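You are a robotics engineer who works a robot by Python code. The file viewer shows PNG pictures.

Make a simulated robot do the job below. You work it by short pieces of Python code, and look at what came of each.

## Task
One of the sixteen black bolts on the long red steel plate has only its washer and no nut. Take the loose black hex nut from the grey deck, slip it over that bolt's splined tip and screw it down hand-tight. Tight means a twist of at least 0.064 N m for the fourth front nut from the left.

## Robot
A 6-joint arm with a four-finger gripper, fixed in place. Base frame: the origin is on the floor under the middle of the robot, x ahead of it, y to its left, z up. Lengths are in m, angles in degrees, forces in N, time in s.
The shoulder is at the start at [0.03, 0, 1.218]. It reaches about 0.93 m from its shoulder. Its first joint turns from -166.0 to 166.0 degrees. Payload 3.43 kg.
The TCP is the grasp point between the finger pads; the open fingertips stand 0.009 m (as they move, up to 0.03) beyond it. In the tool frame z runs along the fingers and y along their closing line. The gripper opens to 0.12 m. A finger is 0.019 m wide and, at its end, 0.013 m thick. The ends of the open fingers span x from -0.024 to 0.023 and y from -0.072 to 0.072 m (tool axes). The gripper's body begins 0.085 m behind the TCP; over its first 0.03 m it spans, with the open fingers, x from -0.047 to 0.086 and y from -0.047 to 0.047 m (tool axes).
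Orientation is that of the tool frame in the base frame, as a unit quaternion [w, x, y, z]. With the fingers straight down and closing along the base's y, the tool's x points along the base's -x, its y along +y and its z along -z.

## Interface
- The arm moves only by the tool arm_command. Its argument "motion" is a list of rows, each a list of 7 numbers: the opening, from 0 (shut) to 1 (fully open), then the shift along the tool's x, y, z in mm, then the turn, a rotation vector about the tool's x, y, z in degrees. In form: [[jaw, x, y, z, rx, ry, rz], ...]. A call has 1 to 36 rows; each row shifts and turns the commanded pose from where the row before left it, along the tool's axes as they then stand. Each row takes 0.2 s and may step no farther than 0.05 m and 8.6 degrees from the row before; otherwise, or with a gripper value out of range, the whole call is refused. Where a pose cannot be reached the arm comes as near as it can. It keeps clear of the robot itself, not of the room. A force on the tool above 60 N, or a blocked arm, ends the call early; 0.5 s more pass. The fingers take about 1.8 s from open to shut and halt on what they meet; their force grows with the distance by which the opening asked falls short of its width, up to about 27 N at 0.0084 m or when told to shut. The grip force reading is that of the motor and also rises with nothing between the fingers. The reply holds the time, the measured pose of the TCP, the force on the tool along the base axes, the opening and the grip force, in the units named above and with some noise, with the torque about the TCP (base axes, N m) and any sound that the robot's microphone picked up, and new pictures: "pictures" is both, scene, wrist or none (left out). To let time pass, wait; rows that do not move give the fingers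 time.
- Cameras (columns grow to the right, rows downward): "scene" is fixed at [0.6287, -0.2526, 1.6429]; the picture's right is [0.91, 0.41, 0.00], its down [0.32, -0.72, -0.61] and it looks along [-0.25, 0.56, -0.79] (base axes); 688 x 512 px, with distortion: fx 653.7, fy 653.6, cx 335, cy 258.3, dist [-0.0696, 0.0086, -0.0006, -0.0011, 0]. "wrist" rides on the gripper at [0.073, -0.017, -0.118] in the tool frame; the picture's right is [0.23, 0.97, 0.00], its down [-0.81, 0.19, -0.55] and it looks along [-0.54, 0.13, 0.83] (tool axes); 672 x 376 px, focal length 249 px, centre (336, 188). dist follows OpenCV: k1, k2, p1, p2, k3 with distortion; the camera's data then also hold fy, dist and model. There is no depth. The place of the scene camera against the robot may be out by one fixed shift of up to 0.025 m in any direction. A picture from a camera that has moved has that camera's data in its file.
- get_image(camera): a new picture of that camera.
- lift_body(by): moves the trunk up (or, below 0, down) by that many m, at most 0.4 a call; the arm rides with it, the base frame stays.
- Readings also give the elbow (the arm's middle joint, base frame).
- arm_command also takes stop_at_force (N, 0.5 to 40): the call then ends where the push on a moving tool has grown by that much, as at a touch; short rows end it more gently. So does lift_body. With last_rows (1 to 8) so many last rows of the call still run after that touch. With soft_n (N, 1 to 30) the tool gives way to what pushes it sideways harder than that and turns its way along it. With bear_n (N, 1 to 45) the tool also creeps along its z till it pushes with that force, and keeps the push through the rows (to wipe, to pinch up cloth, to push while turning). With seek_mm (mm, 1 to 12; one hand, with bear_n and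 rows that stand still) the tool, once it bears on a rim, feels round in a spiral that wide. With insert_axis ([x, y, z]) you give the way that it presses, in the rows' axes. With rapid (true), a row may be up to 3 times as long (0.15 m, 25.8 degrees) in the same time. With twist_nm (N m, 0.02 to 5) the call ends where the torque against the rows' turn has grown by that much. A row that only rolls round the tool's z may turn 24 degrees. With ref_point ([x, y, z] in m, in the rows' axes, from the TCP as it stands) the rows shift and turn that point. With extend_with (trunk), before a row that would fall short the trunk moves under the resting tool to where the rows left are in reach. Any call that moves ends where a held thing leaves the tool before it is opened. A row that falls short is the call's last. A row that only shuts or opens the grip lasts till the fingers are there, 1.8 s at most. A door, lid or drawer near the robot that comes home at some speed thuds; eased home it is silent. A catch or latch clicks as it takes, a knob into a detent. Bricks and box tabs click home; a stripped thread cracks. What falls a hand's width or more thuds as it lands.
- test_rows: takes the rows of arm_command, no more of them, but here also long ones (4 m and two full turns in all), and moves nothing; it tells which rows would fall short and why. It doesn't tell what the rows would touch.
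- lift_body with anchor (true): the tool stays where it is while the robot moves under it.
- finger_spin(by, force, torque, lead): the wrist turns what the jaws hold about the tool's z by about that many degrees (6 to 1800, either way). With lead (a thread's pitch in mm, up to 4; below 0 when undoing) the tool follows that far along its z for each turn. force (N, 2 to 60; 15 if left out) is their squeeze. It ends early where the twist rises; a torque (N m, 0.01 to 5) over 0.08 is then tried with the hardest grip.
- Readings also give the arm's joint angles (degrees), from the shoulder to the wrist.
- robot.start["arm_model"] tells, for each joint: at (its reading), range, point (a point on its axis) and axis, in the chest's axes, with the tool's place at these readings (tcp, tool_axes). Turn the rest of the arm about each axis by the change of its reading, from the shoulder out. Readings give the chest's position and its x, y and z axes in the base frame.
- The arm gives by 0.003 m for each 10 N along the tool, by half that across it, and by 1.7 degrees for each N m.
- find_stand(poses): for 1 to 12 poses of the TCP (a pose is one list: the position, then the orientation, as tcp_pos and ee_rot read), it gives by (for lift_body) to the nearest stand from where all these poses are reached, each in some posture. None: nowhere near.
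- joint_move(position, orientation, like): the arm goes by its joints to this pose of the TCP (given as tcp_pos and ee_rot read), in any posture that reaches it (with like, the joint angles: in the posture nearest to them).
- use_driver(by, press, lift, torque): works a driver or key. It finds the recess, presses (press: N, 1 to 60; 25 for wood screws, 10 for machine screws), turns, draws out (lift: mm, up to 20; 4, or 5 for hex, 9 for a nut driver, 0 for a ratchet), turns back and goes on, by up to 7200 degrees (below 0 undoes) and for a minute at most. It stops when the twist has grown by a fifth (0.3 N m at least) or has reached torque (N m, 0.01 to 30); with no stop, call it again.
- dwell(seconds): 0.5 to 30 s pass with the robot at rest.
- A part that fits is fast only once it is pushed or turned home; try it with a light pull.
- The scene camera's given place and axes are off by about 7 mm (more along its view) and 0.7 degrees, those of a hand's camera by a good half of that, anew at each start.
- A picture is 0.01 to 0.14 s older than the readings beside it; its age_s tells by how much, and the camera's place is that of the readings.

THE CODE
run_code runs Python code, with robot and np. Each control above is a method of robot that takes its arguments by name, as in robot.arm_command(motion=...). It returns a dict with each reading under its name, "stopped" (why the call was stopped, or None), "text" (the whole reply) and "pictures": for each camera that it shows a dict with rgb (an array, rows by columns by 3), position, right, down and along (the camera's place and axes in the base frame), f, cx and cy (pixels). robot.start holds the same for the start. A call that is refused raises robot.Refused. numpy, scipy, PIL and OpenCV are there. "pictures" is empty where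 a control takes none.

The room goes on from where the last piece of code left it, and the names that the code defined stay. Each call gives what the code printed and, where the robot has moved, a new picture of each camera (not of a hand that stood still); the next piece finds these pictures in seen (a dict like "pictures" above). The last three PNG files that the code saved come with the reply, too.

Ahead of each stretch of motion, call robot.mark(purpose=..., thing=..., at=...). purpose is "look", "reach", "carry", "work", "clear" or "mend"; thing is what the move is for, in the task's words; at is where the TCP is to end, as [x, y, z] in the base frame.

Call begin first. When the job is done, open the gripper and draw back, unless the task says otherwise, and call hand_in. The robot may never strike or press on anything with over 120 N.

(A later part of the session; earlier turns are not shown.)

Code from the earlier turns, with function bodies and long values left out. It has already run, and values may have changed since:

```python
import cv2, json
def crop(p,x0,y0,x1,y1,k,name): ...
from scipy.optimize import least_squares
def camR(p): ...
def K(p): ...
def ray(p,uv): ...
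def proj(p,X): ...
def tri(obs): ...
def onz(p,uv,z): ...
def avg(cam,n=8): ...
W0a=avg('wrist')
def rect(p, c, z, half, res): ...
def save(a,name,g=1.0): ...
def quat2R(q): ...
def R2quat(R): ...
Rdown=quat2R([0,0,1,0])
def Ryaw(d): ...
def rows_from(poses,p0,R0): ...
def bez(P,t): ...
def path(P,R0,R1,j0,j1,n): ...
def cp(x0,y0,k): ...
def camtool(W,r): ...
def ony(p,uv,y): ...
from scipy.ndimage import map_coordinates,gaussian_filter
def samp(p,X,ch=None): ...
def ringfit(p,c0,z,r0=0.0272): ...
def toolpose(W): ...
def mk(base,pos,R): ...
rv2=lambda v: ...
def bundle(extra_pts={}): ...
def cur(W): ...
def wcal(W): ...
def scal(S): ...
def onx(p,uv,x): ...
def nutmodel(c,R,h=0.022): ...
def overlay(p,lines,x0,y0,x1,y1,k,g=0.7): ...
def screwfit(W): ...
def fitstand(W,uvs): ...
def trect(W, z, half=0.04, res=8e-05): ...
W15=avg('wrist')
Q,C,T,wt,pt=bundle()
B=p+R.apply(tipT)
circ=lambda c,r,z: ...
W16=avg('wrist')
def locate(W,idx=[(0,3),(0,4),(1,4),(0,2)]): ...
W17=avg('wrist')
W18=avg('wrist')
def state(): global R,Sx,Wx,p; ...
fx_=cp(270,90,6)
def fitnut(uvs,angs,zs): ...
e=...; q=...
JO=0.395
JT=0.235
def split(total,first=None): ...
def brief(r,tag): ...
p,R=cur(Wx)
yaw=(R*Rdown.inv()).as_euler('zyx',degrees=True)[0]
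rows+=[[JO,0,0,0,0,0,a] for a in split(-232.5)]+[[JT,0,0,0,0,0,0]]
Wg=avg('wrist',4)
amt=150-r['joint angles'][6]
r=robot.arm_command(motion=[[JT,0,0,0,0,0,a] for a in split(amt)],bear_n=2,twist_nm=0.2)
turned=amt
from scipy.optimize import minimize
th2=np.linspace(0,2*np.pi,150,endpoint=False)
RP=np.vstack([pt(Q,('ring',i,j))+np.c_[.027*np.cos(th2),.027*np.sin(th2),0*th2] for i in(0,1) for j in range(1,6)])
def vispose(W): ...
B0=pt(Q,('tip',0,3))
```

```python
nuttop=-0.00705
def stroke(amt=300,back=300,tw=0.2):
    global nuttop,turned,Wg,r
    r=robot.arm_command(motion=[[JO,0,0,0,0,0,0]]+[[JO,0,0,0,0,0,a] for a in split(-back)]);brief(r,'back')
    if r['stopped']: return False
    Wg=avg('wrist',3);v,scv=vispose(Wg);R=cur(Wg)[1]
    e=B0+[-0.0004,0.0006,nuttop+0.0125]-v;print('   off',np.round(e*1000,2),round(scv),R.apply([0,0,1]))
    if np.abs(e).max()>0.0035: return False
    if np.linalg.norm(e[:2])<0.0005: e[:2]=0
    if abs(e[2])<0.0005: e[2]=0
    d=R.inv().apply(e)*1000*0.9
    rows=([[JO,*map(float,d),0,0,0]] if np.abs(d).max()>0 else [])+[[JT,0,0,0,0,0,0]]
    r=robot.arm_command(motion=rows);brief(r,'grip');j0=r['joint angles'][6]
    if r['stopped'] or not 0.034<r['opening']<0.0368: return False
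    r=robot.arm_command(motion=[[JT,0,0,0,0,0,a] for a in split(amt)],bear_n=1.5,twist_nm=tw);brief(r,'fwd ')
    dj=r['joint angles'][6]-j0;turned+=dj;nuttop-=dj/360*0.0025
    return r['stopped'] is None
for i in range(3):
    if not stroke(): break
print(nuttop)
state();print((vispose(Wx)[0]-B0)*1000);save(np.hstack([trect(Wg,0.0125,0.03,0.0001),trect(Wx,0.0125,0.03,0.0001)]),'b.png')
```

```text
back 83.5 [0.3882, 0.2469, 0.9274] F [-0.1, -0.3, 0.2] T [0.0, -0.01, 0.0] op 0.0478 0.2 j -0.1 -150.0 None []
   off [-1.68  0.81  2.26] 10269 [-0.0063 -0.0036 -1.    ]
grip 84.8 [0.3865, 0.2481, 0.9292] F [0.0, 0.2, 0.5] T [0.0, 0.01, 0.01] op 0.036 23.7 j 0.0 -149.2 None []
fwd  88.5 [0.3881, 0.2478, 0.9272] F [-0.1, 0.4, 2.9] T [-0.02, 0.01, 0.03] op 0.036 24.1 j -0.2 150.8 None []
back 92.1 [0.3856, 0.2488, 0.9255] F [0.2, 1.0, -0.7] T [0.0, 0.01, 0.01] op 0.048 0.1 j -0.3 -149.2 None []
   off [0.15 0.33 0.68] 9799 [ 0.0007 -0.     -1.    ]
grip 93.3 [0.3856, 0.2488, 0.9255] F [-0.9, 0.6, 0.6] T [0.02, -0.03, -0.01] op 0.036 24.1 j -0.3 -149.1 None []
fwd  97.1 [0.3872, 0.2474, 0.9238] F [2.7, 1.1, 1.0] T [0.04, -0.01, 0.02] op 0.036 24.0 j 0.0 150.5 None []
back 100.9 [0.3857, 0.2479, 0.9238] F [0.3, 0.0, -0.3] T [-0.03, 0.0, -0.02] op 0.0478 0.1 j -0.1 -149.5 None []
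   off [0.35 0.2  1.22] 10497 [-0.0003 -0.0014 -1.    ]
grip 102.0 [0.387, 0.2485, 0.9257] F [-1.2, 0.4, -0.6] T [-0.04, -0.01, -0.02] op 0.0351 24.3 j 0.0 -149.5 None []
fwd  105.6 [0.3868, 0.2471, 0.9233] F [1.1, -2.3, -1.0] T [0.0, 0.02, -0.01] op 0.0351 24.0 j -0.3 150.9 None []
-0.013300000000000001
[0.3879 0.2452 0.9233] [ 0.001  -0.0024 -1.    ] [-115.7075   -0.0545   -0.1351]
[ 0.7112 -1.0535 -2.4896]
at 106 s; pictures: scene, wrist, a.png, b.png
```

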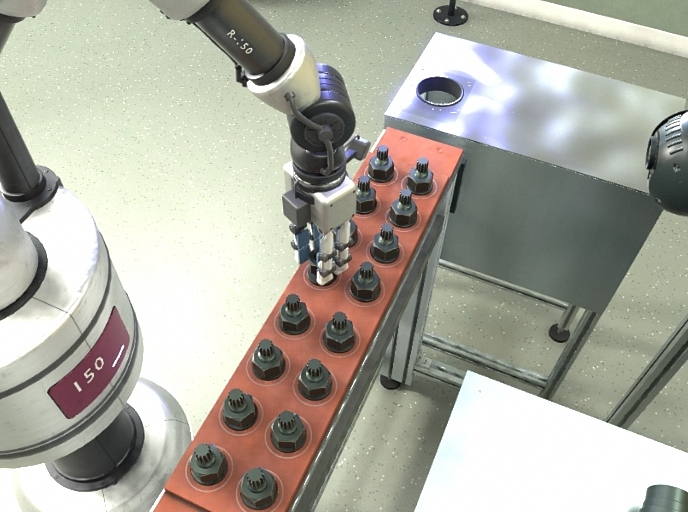

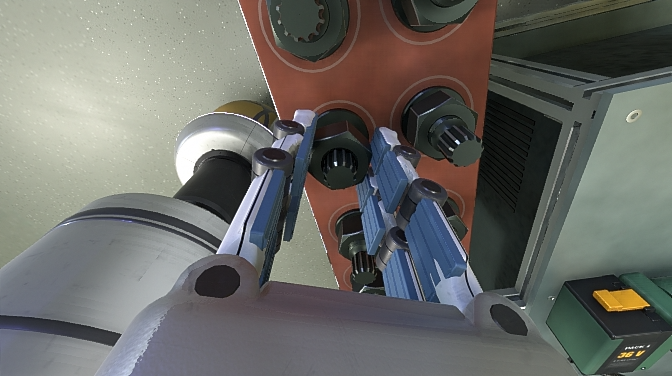

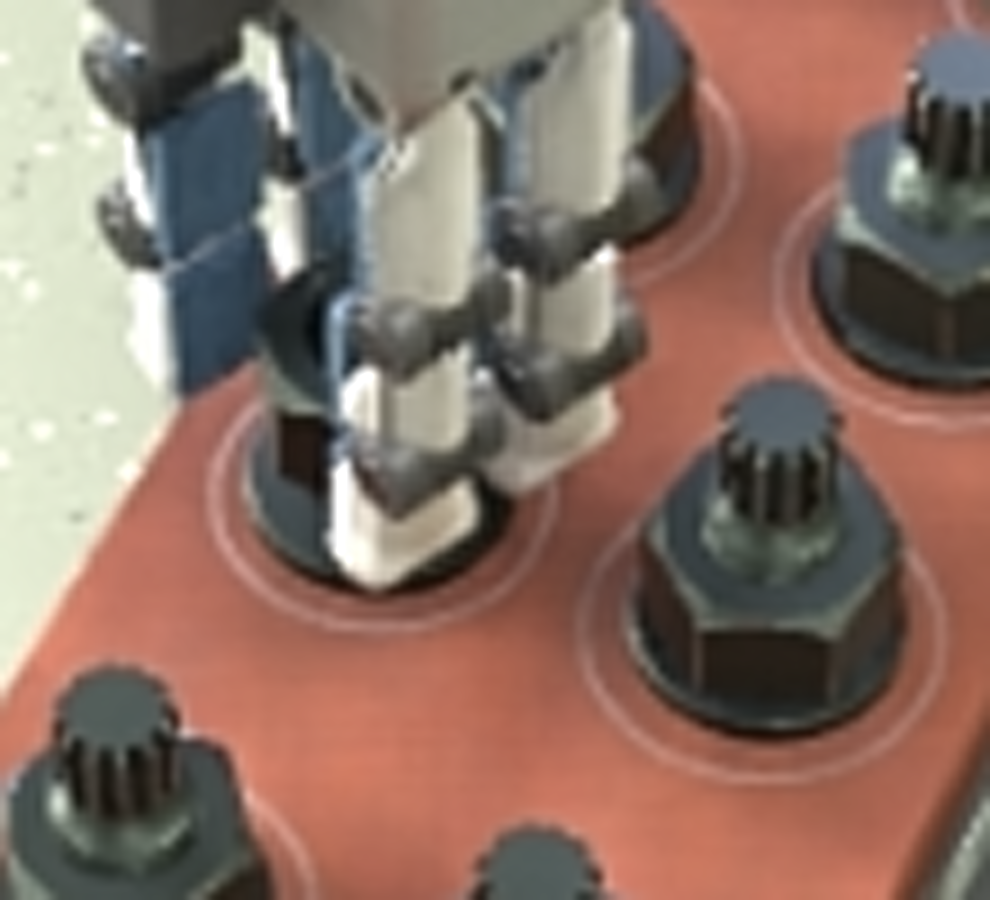

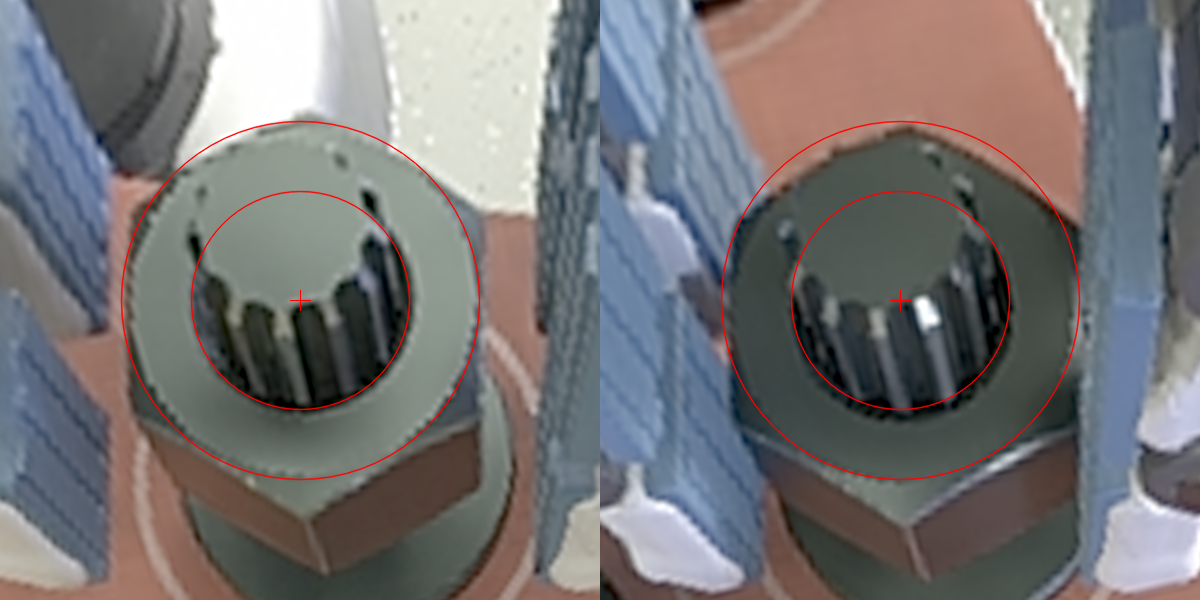

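```python
for i in range(6):
    if not stroke(): break
print(nuttop)
state();print((vispose(Wx)[0]-B0)*1000);save(np.hstack([trect(Wg,0.0125,0.03,0.0001),trect(Wx,0.0125,0.03,0.0001)]),'b.png')
```

```text
back 109.5 [0.3859, 0.2463, 0.9227] F [-0.3, 0.6, 0.4] T [0.01, 0.02, 0.03] op 0.0476 0.1 j -0.3 -149.5 None []
   off [0.79 0.84 0.  ] 9639 [ 0.0023  0.0002 -1.    ]
grip 110.6 [0.3876, 0.248, 0.9236] F [0.7, -0.3, -0.2] T [-0.01, -0.02, 0.01] op 0.036 24.2 j -0.1 -149.3 None []
fwd  114.2 [0.3882, 0.2486, 0.9215] F [1.5, 1.0, 0.0] T [0.02, -0.03, 0.0] op 0.0353 23.8 j -0.2 150.6 None []
back 118.0 [0.388, 0.2485, 0.9213] F [0.0, 0.1, 0.1] T [0.03, 0.0, 0.01] op 0.0475 0.1 j 0.0 -149.7 None []
   off [-0.15 -0.05  0.1 ] 10723 [-0.0026  0.001  -1.    ]
grip 119.0 [0.3881, 0.2487, 0.9213] F [0.01, 0.14, -0.12] T [-0.01, -0.01, 0.0] op 0.0358 24.0 j 0.1 -149.8 None []
fwd  122.7 [0.3872, 0.248, 0.9181] F [0.2, -0.6, 2.7] T [-0.02, 0.0, 0.0] op 0.0358 24.3 j -0.1 150.6 None []
back 126.4 [0.3873, 0.2474, 0.9182] F [0.6, -0.3, 0.5] T [0.0, 0.03, 0.01] op 0.0478 0.0 j 0.1 -149.8 None []
   off [0.07 0.35 0.84] 9025 [-0.0049 -0.0012 -1.    ]
grip 127.7 [0.3868, 0.2482, 0.9183] F [0.0, 0.5, -0.3] T [-0.01, 0.0, 0.02] op 0.036 23.9 j 0.2 -149.9 None []
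fwd  131.3 [0.3867, 0.2481, 0.9168] F [1.5, -2.7, 2.9] T [0.02, -0.03, 0.02] op 0.036 24.1 j -0.2 151.0 None []
back 135.5 [0.3871, 0.2476, 0.9159] F [0.6, 0.1, 0.4] T [-0.01, 0.03, -0.01] op 0.0476 0.0 j -0.2 -149.4 None []
   off [-0.91  0.17  0.51] 9755 [-0.002  -0.0034 -1.    ]
grip 136.8 [0.3858, 0.2496, 0.9169] F [0.1, 0.7, 0.0] T [-0.19, -0.13, 0.01] op 0.0358 23.4 j -0.2 -149.5 None []
fwd  140.4 [0.3868, 0.2463, 0.9141] F [1.5, -4.6, 0.4] T [-0.22, -0.13, 0.0] op 0.0358 23.9 j -0.3 150.9 None []
back 144.7 [0.387, 0.2483, 0.9137] F [-0.1, -0.4, -0.1] T [0.02, 0.01, -0.01] op 0.0476 0.0 j -0.3 -149.3 None []
   off [ 0.47 -0.42  0.26] 9132 [-0.0045 -0.0039 -1.    ]
grip 145.9 [0.3871, 0.248, 0.9137] F [-0.2, -0.4, 0.8] T [0.01, 0.02, 0.01] op 0.036 24.0 j 0.6 -150.2 None []
fwd  149.5 [0.3866, 0.2467, 0.9115] F [1.4, -2.0, 0.8] T [0.02, -0.01, 0.02] op 0.036 24.1 j -0.3 150.8 None []
back 153.4 [0.386, 0.2476, 0.9115] F [-0.2, 0.3, 0.0] T [0.0, 0.0, 0.02] op 0.0478 0.1 j -0.3 -149.5 None []
   off [1.71 0.55 1.26] 6675 [ 0.0023 -0.0003 -1.    ]
grip 154.5 [0.3883, 0.2482, 0.9113] F [-0.3, -0.3, 0.2] T [-0.03, -0.01, 0.01] op 0.0359 24.2 j -0.3 -149.1 None []
fwd  158.2 [0.3874, 0.2488, 0.9111] F [-1.8, 3.3, 1.9] T [0.0, 0.02, 0.02] op 0.0356 23.9 j 0.3 150.5 None []
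-0.025815277777777777
[0.3895 0.2478 0.9097] [-0.002   0.0061 -1.    ] [-116.0715    0.1173    0.3508]
[  1.5817   2.076  -14.7769]
at 158 s; pictures: scene, wrist, a.png, b.png
```

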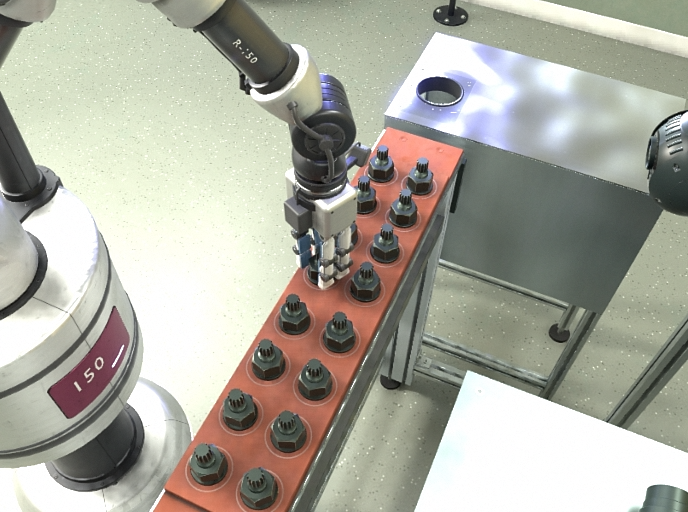

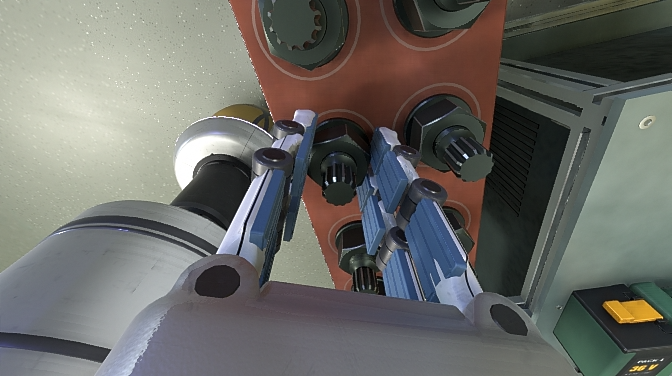

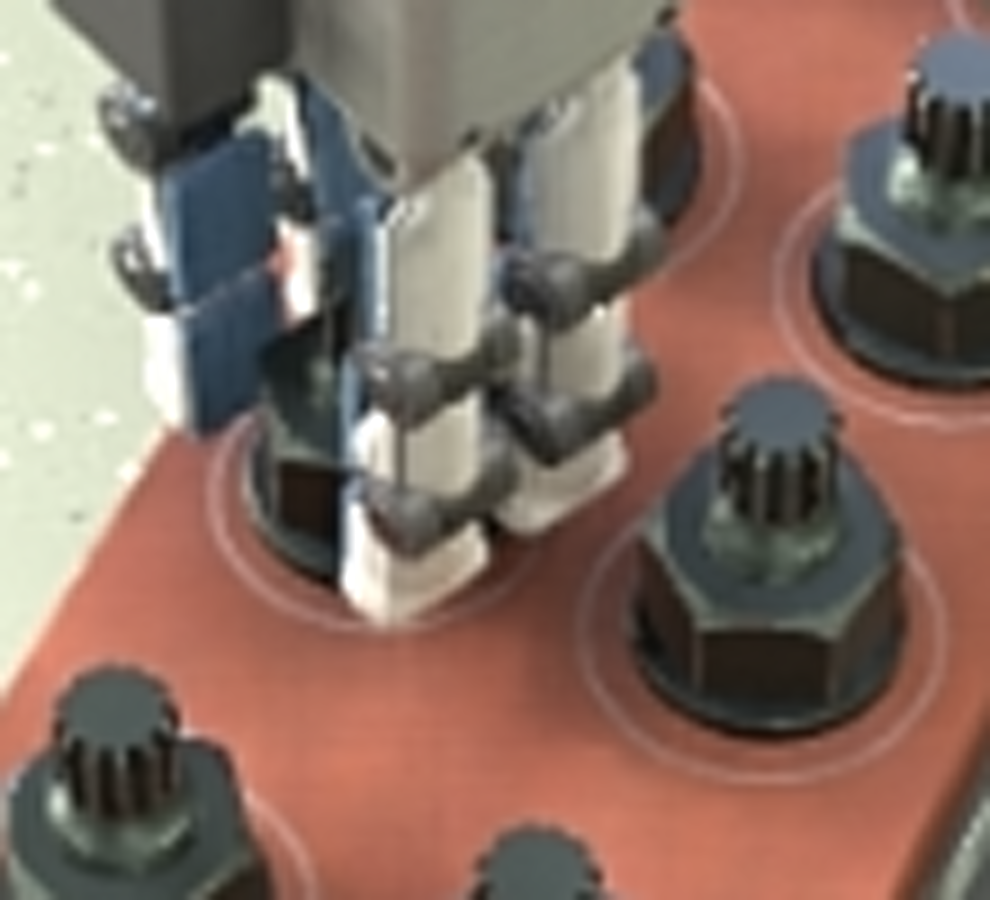

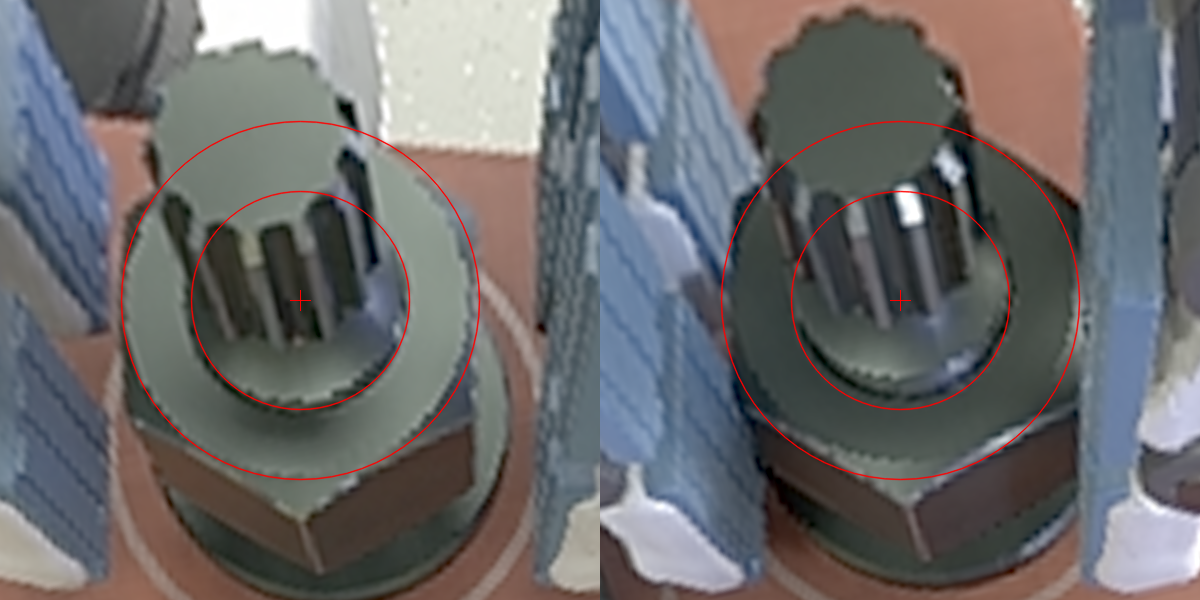

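```python
def vispose(W):
    c=wcal(W);im=c['rgb'][...,1].astype(np.float32)
    hp=np.clip(gaussian_filter(im,0.5)-cv2.medianBlur(np.clip(im,0,255).astype(np.uint8),9),0,25)
    red=gaussian_filter((c['rgb'][...,0].astype(float)-c['rgb'][...,1]>20).astype(float),0.8)>0.8
    Rc=camR(c);H=[gaussian_filter(hp*red,sg) for sg in(2.0,0.8)];out=[]
    for d in [np.zeros(3),*(0.0012*np.eye(3)),*(-0.0012*np.eye(3))]:
        for h in H:
            def sc(d):
                X=(RP-c['position']-d)@Rc;X=X[X[:,2]>0.02]
                return -map_coordinates(h,[X[:,1]/X[:,2]*c['f']+c['cy'],X[:,0]/X[:,2]*c['f']+c['cx']],order=1).sum()
            o=minimize(sc,d,method='Nelder-Mead',options=dict(initial_simplex=[d,*(d+0.001*np.eye(3))],xatol=2e-5,fatol=1));d=o.x
        out.append((-o.fun,d))
    scv,d=max(out,key=lambda t:t[0]);return cur(W)[0]+d,scv
v,scv=vispose(Wg);print((v-B0)*1000,scv)
split_fast=split
ok=stroke()
if ok:
    def split(total,first=None):
        return split_fast(total) if total<0 else [total/25]*25
    ok=stroke()
print(nuttop,r['text'])
state();print((vispose(Wx)[0]-B0)*1000);save(np.hstack([trect(Wg,0.0125,0.03,0.0001),trect(Wx,0.0125,0.03,0.0001)]),'b.png')
```

```text
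[ -1.8168   0.4237 -11.9669] 6482.7314453125
back 161.9 [0.3879, 0.2491, 0.9108] F [0.7, 0.2, -0.5] T [0.01, 0.03, 0.01] op 0.0479 0.1 j -0.1 -149.6 None []
   off [-1.8  -1.03  0.01] 9381 [-0.0046 -0.0026 -1.    ]
grip 163.0 [0.3877, 0.247, 0.9097] F [-0.5, 0.0, -0.3] T [0.02, 0.02, 0.02] op 0.036 24.1 j 0.1 -149.6 None []
fwd  165.5 [0.386, 0.2483, 0.9099] F [-3.8, 1.0, 0.0] T [0.09, 0.11, 0.0] op 0.0384 26.8 j 0.1 7.8 stopped in row 9: the torque grew by the amount asked; the commanded pose is now the measured one []
-0.026908333333333333 time_s: 165.5
tcp_pos: [0.386, 0.2483, 0.9099]
ee_rot: [-0.003, -0.233, 0.973, 0.0]
wrist_force: [-3.8, 1.0, 0.0]
ft_torque: [0.09, 0.11, 0.0]
opening: 0.0384
gripper_force: 26.8
joint angles: [-34.8, 33.4, 0.0, 113.4, 0.1, 33.5, 7.8]
elbow: [0.2169, 0.1275, 1.412]
joints allow a turn about the tool's z of: [160.0, -180.0]
trunk travel left (down, up): [-0.047, 0.393]
chest position: [-0.0004, 0.0002, 1.1344]
chest axes: [[1.0, 0.0, 0.0003], [0.0, 1.0, -0.0002], [-0.0003, 0.0002, 1.0]]
stopped in row 9: the torque grew by the amount asked; the commanded pose is now the measured one
[0.3864 0.2467 0.9077] [-0.0063 -0.0052 -1.    ] [26.9694  0.3586 -0.2954]
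[ -2.8443   0.1695 -14.9165]
at 165 s; pictures: scene, wrist, a.png, b.png
```

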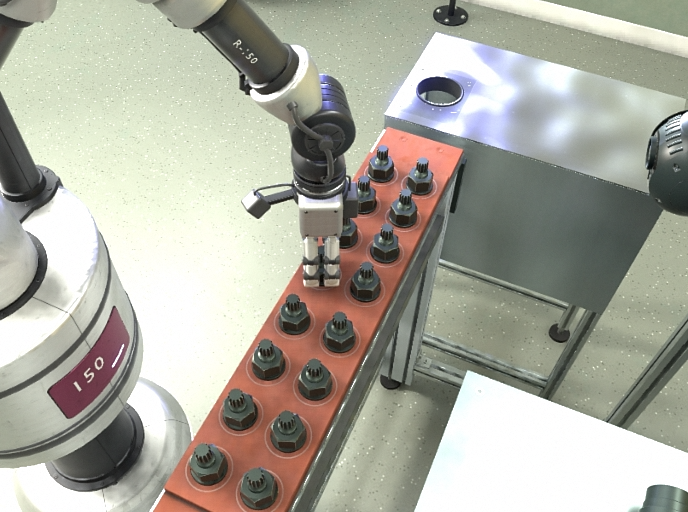

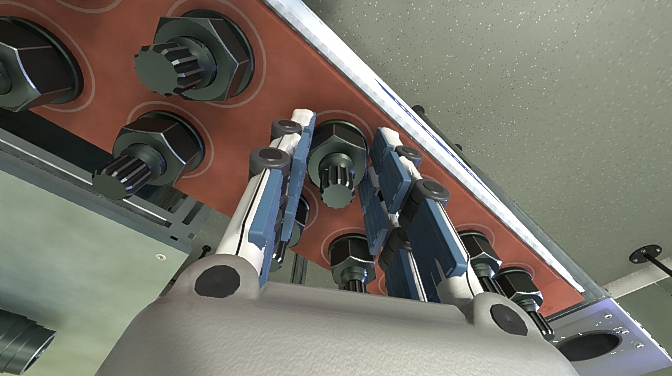

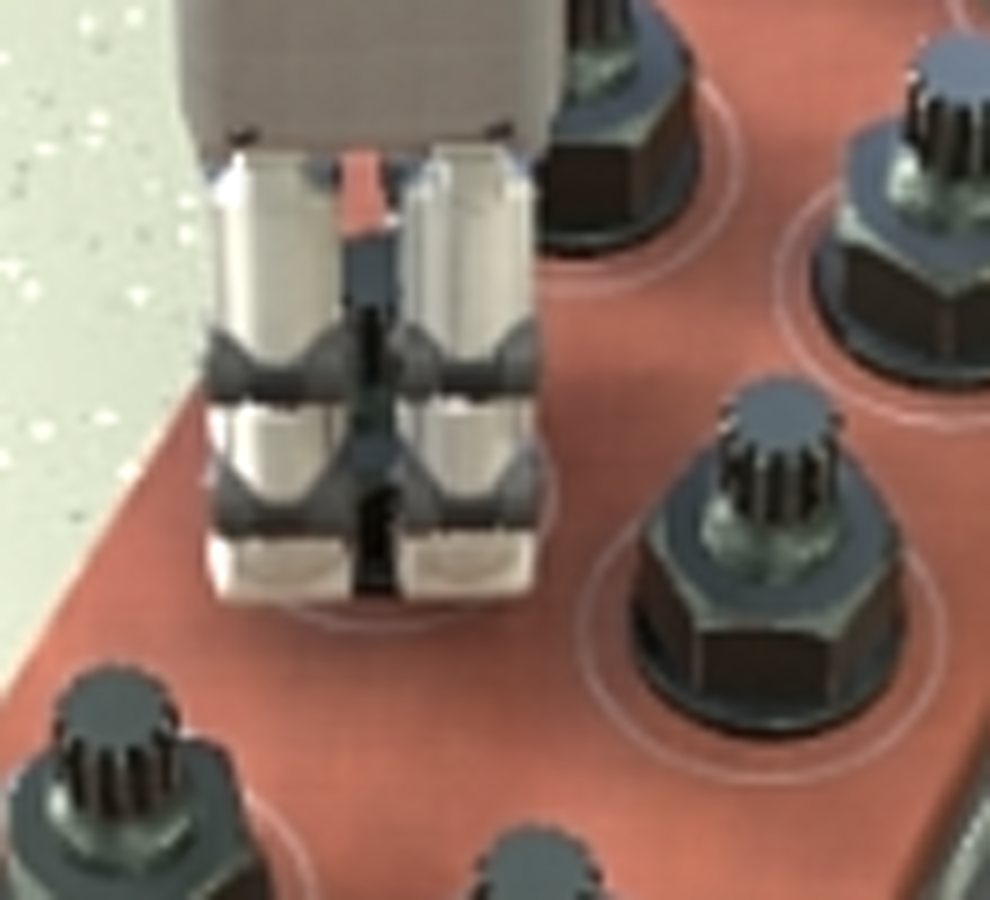

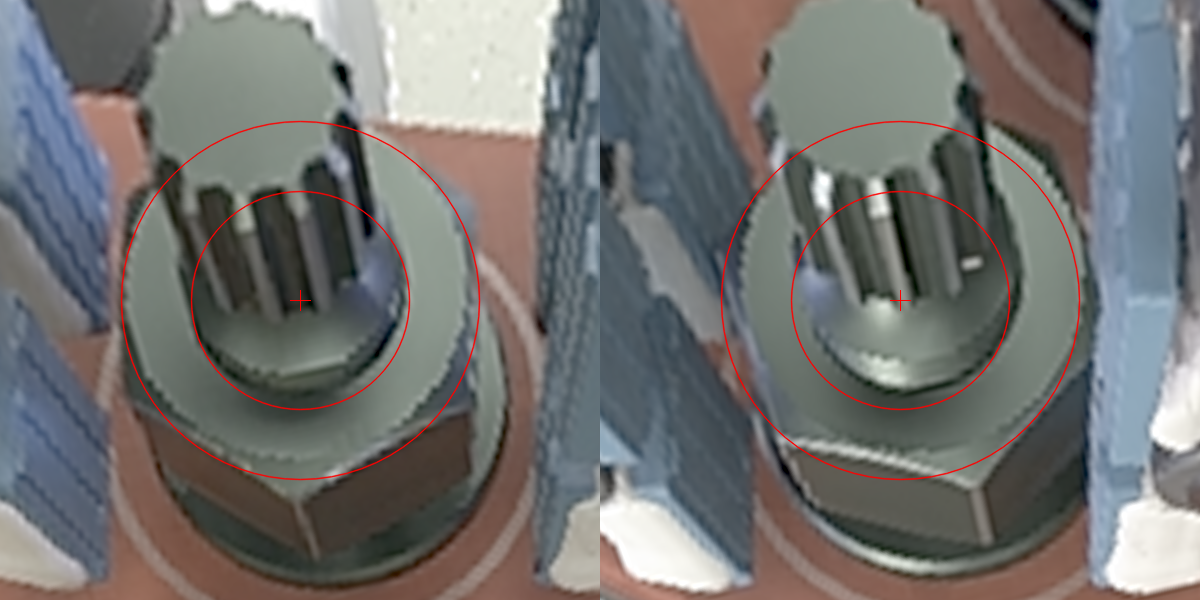

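```python
robot.mark(purpose='work',thing='black hex nut on the bare bolt',at=[B[0],B[1],0.909])
r=robot.arm_command(motion=[[JO,0,0,0,0,0,0],[JO,-0.6,-0.2,0,0,0,-6],[JO,-0.6,-0.2,0,0,0,-7],[JO,-0.3,0,0,0,0,-5.5]]);brief(r,'square')
state();print((vispose(Wx)[0]-B0)*1000)
save(trect(Wx,0.0125,0.03,0.00007),'b.png')
# compare the height with the neighbours' nuts
cW=wcal(Wx);cW['position']=cW['position']+vispose(Wx)[0]-p
ims=[]
for ij in[(0,3),(0,4),(1,4)]:
    X=pt(Q,('tip',*ij));im=rect(cW,X,B0[2]-0.027,0.028,0.0001);im=(255*(np.clip(im,0,255)/255)**0.6).astype(np.uint8);n=im.shape[0]
    for rr in(110,180):cv2.circle(im,(n//2,n//2),rr,(255,0,0),1,cv2.LINE_AA)
    ims.append(im)
save(np.hstack(ims),'a.png')
```

```text
square 167.0 [0.3886, 0.2488, 0.9095] F [-0.5, 0.0, -0.5] T [0.03, 0.0, 0.02] op 0.0476 0.1 j 0.0 -11.1 None []
[0.389  0.2461 0.9078] [ 0.0016 -0.0003 -1.    ] [45.682  -0.0895 -0.019 ]
[ -0.2762  -0.175  -14.6864]
at 167 s; pictures: scene, wrist, b.png, a.png
```

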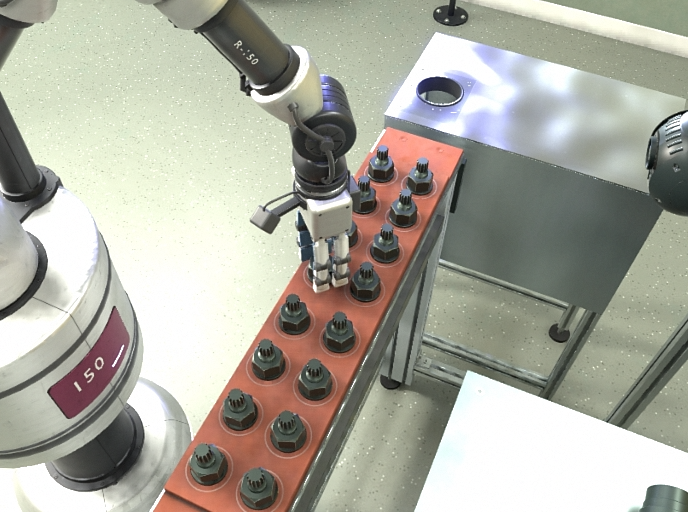

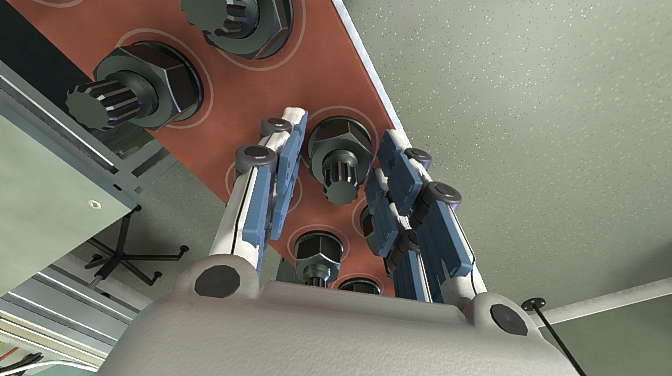

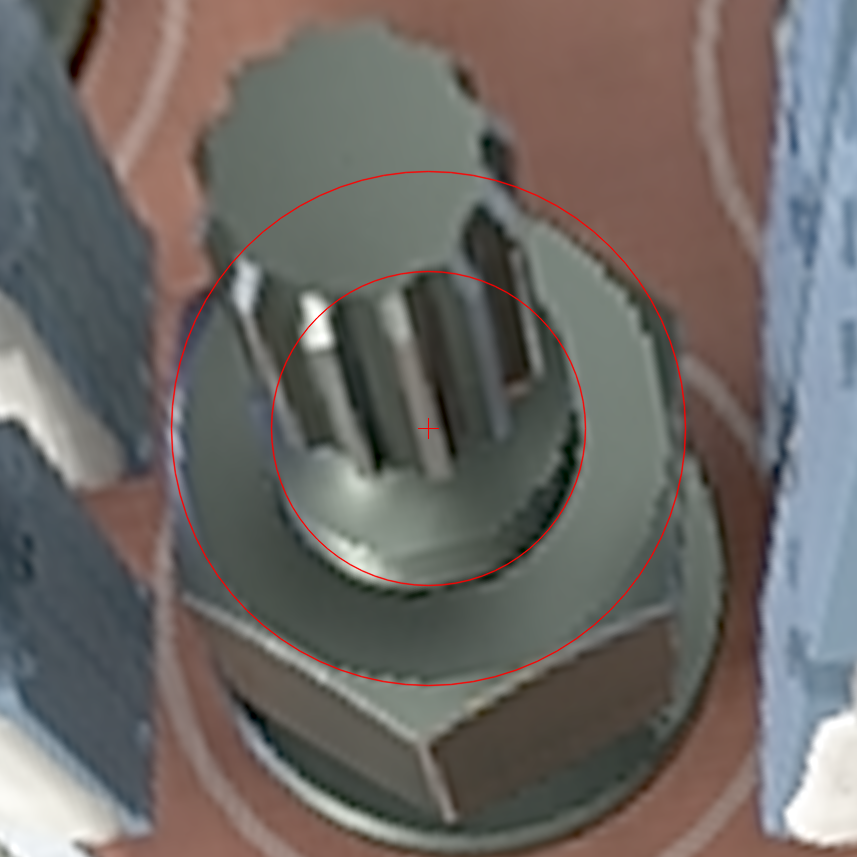

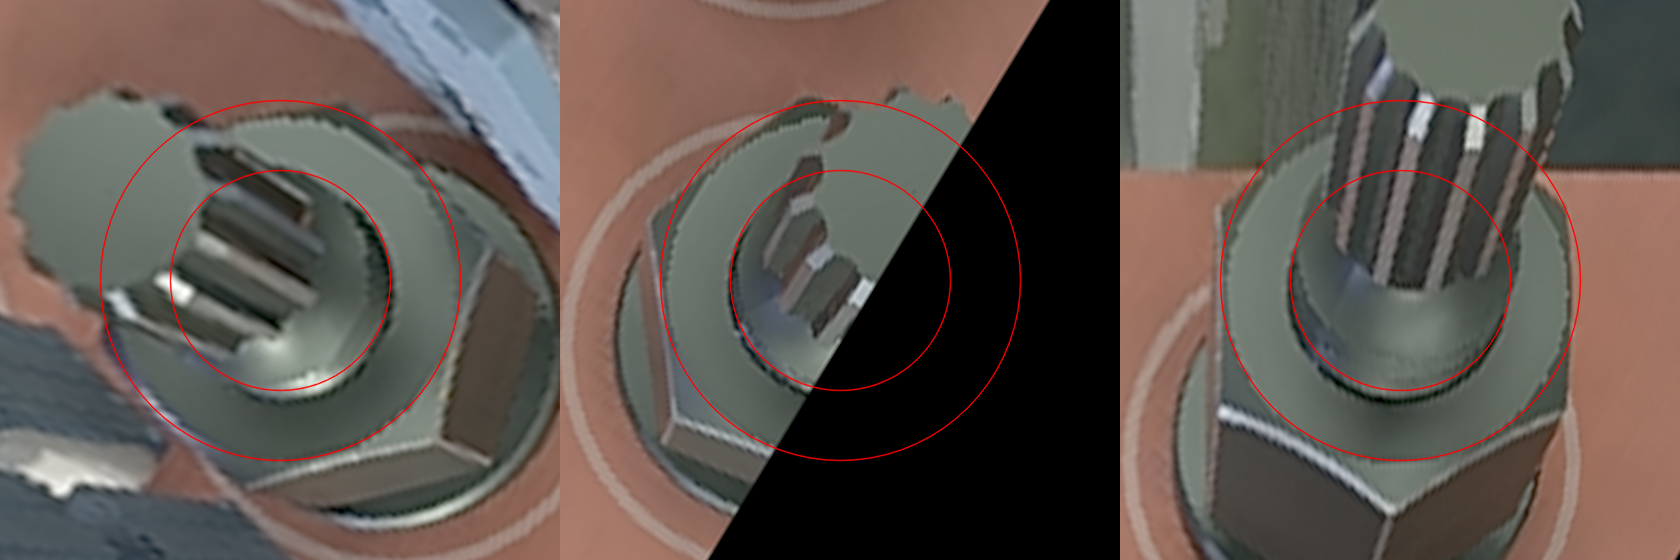

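```python
r=robot.arm_command(motion=[[0.2,0,0,0,0,0,0]]);brief(r,'grip')
r=robot.arm_command(motion=[[0.2,0,0,0,0,0,0.8]]*7,twist_nm=0.3);brief(r,'twist');print(r['text'])
state();save(trect(Wx,0.0125,0.03,0.00007),'b.png')
```

```text
grip 168.0 [0.3882, 0.2493, 0.9096] F [-1.16, 0.61, 0.19] T [0.02, 0.03, -0.01] op 0.0353 27.3 j 0.2 -11.3 None []
twist 169.9 [0.3882, 0.2493, 0.9095] F [-0.5, 0.4, 0.9] T [0.02, -0.01, 0.08] op 0.0353 27.0 j 0.1 -5.6 None []
time_s: 169.9
tcp_pos: [0.3882, 0.2493, 0.9095]
ee_rot: [0.0, -0.344, 0.939, 0.0]
wrist_force: [-0.5, 0.4, 0.9]
ft_torque: [0.02, -0.01, 0.08]
opening: 0.0353
gripper_force: 27.0
joint angles: [-34.7, 33.5, 0.0, 113.3, 0.1, 33.2, -5.6]
elbow: [0.2161, 0.1294, 1.4131]
joints allow a turn about the tool's z of: [170.0, -160.0]
trunk travel left (down, up): [-0.047, 0.393]
chest position: [-0.0001, 0.0, 1.1344]
chest axes: [[1.0, 0.0, 0.0], [0.0, 1.0, 0.0], [0.0, 0.0, 1.0]]
[0.389  0.2473 0.9094] [-0.0003 -0.     -1.    ] [40.2545  0.0151 -0.0015]
at 170 s; pictures: scene, wrist, a.png, b.png
```

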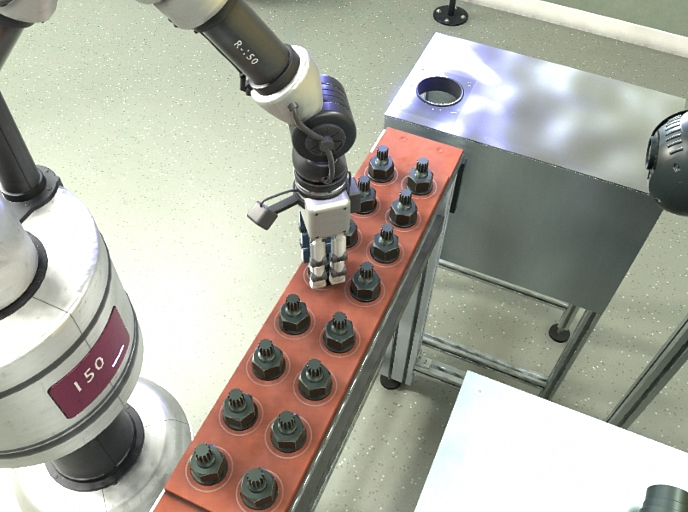

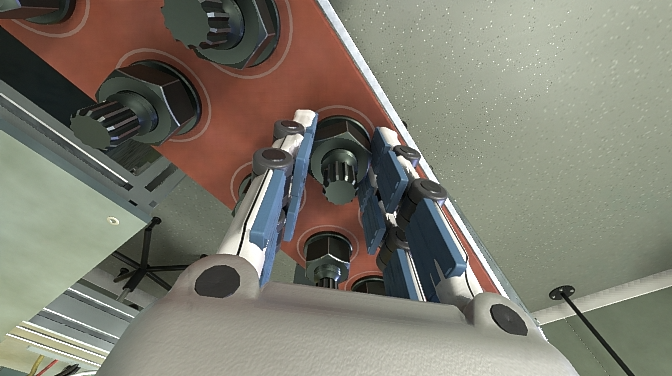

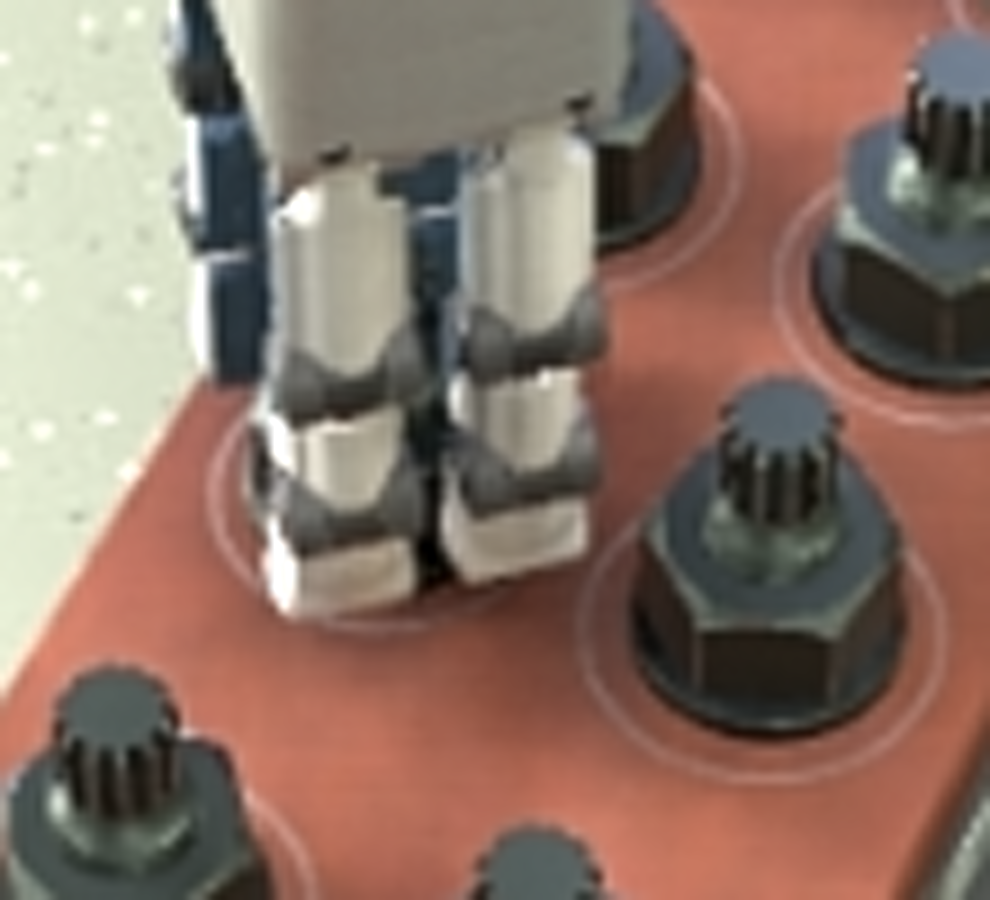

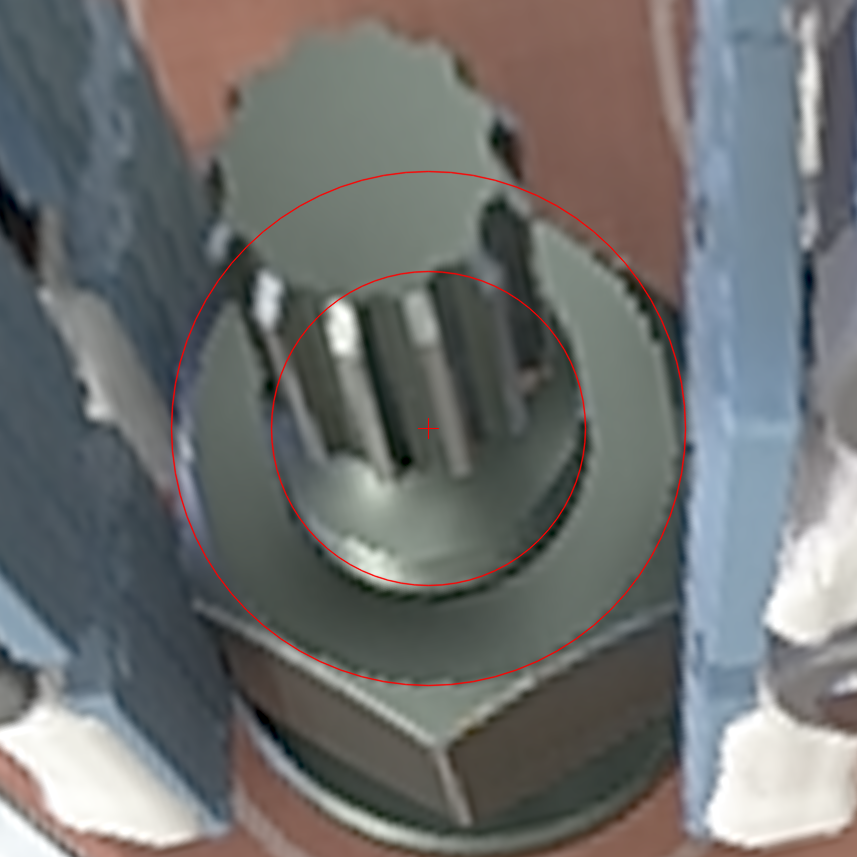

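```python
r=robot.arm_command(motion=[[0.2,0,0,0,0,0,1.2]]*30,twist_nm=0.2);print(r['text'])
state();save(trect(Wx,0.0125,0.03,0.00007),'b.png')
```

```text
time_s: 172.3
tcp_pos: [0.3884, 0.2491, 0.9095]
ee_rot: [0.002, -0.258, 0.966, 0.0]
wrist_force: [-0.1, 0.6, 0.1]
ft_torque: [-0.02, -0.03, -0.04]
opening: 0.0361
gripper_force: 27.3
joint angles: [-34.7, 33.5, 0.0, 113.3, 0.1, 33.2, 4.8]
elbow: [0.2161, 0.1294, 1.4131]
joints allow a turn about the tool's z of: [160.0, -170.0]
trunk travel left (down, up): [-0.047, 0.393]
chest position: [-0.0001, 0.0, 1.1344]
chest axes: [[1.0, 0.0, 0.0], [0.0, 1.0, 0.0], [0.0, 0.0, 1.0]]
stopped in row 11: the torque grew by the amount asked; the commanded pose is now the measured one
[0.3886 0.2465 0.9088] [ 0.0013 -0.0009 -1.    ] [29.8736 -0.074  -0.0531]
at 172 s; pictures: scene, wrist, a.png, b.png
```

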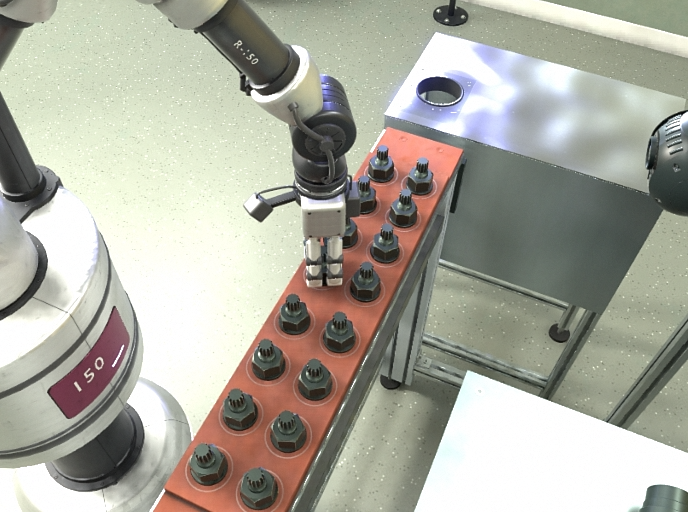

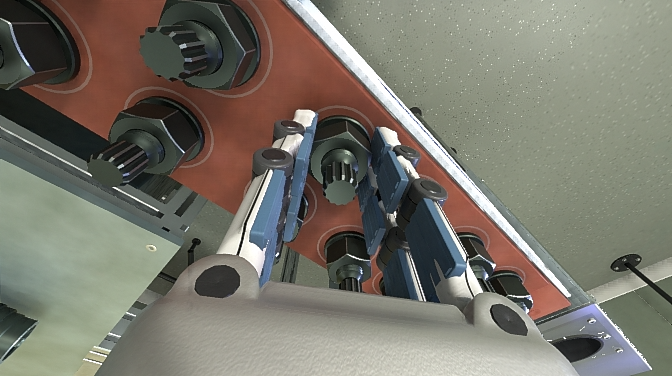

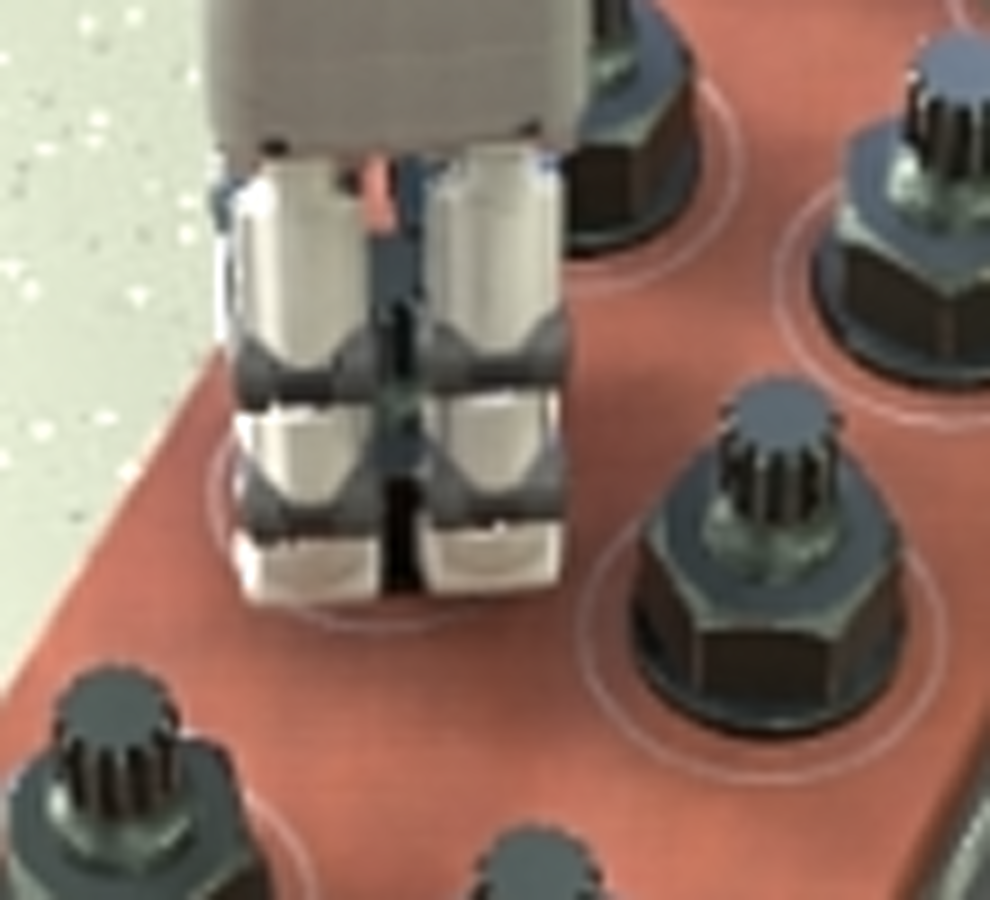

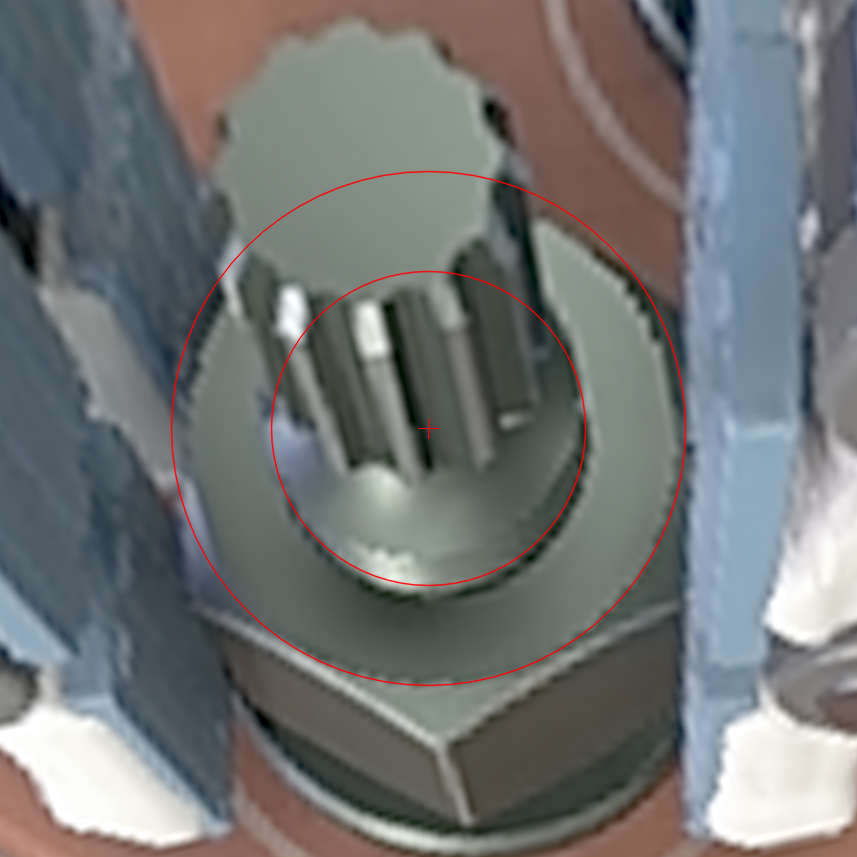

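```python
r=robot.arm_command(motion=[[0.2,0,0,0,0,0,0.7]]*3);print(r['text'])
```

```text
time_s: 173.1
tcp_pos: [0.3884, 0.2491, 0.9095]
ee_rot: [0.0, -0.255, 0.967, 0.0]
wrist_force: [0.5, 0.2, 0.7]
ft_torque: [0.0, 0.0, 0.74]
opening: 0.0361
gripper_force: 27.3
joint angles: [-34.7, 33.5, 0.0, 113.3, 0.0, 33.2, 5.2]
elbow: [0.2161, 0.1294, 1.4131]
joints allow a turn about the tool's z of: [160.0, -180.0]
trunk travel left (down, up): [-0.047, 0.393]
chest position: [-0.0001, 0.0, 1.1344]
chest axes: [[1.0, 0.0, 0.0], [0.0, 1.0, 0.0], [0.0, 0.0, 1.0]]
at 173 s; pictures: scene, wrist
```

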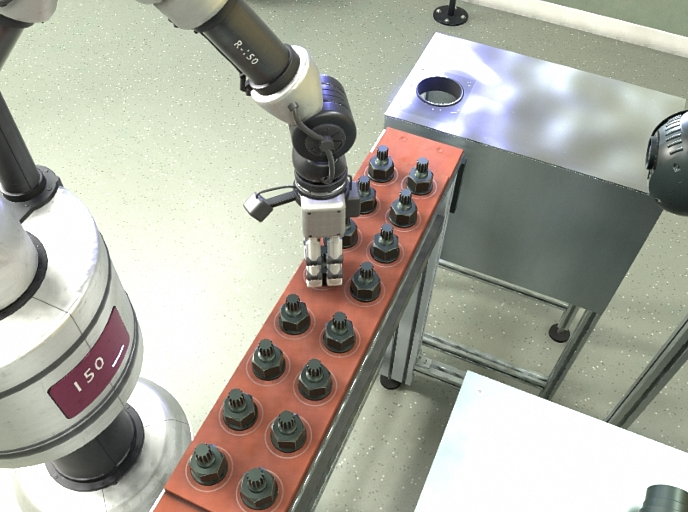

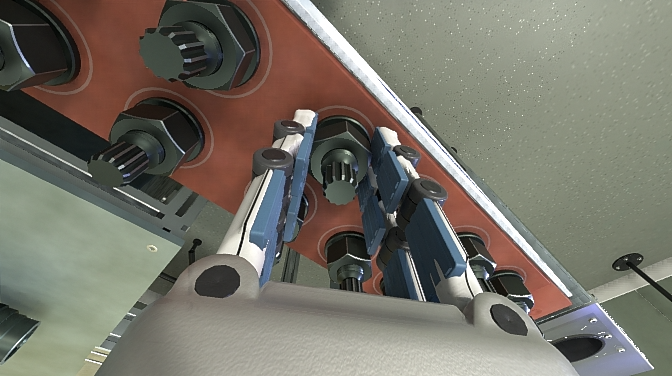

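```python
robot.mark(purpose='clear',thing='black hex nut',at=[0.388,0.2475,1.05])
rows=[[JO,0,0,0,0,0,0]]+[[j,0,0,-z,0,0,0] for j,z in[(JO,5),(JO,14),(JO,22),(JO,27),(0.5,27),(0.7,22),(0.9,15),(1,8)]]
r=robot.arm_command(motion=rows);print(r['text'])
state();crop(Sx,270,200,410,360,7,'a.png')
cW=wcal(Wx);save(rect(cW,B0,B0[2]-0.028,0.03,0.0001),'b.png',0.6)
```

```text
time_s: 175.6
tcp_pos: [0.3884, 0.2489, 1.0502]
ee_rot: [0.001, -0.242, 0.97, 0.001]
wrist_force: [0.1, 0.7, -0.3]
ft_torque: [-0.02, 0.01, 0.0]
opening: 0.1197
gripper_force: 0.0
joint angles: [-34.6, 18.7, 0.0, 107.2, 0.1, 53.9, 6.5]
elbow: [0.1539, 0.0848, 1.4578]
joints allow a turn about the tool's z of: [160.0, -180.0]
trunk travel left (down, up): [-0.047, 0.393]
chest position: [0.0, 0.0, 1.1344]
chest axes: [[1.0, 0.0, -0.0001], [0.0, 1.0, 0.0], [0.0001, 0.0, 1.0]]
[0.3895 0.2473 1.048 ] [ 0.0043  0.0004 -1.    ] [28.1299 -0.2481  0.0225]
at 176 s; pictures: scene, wrist, a.png, b.png
```

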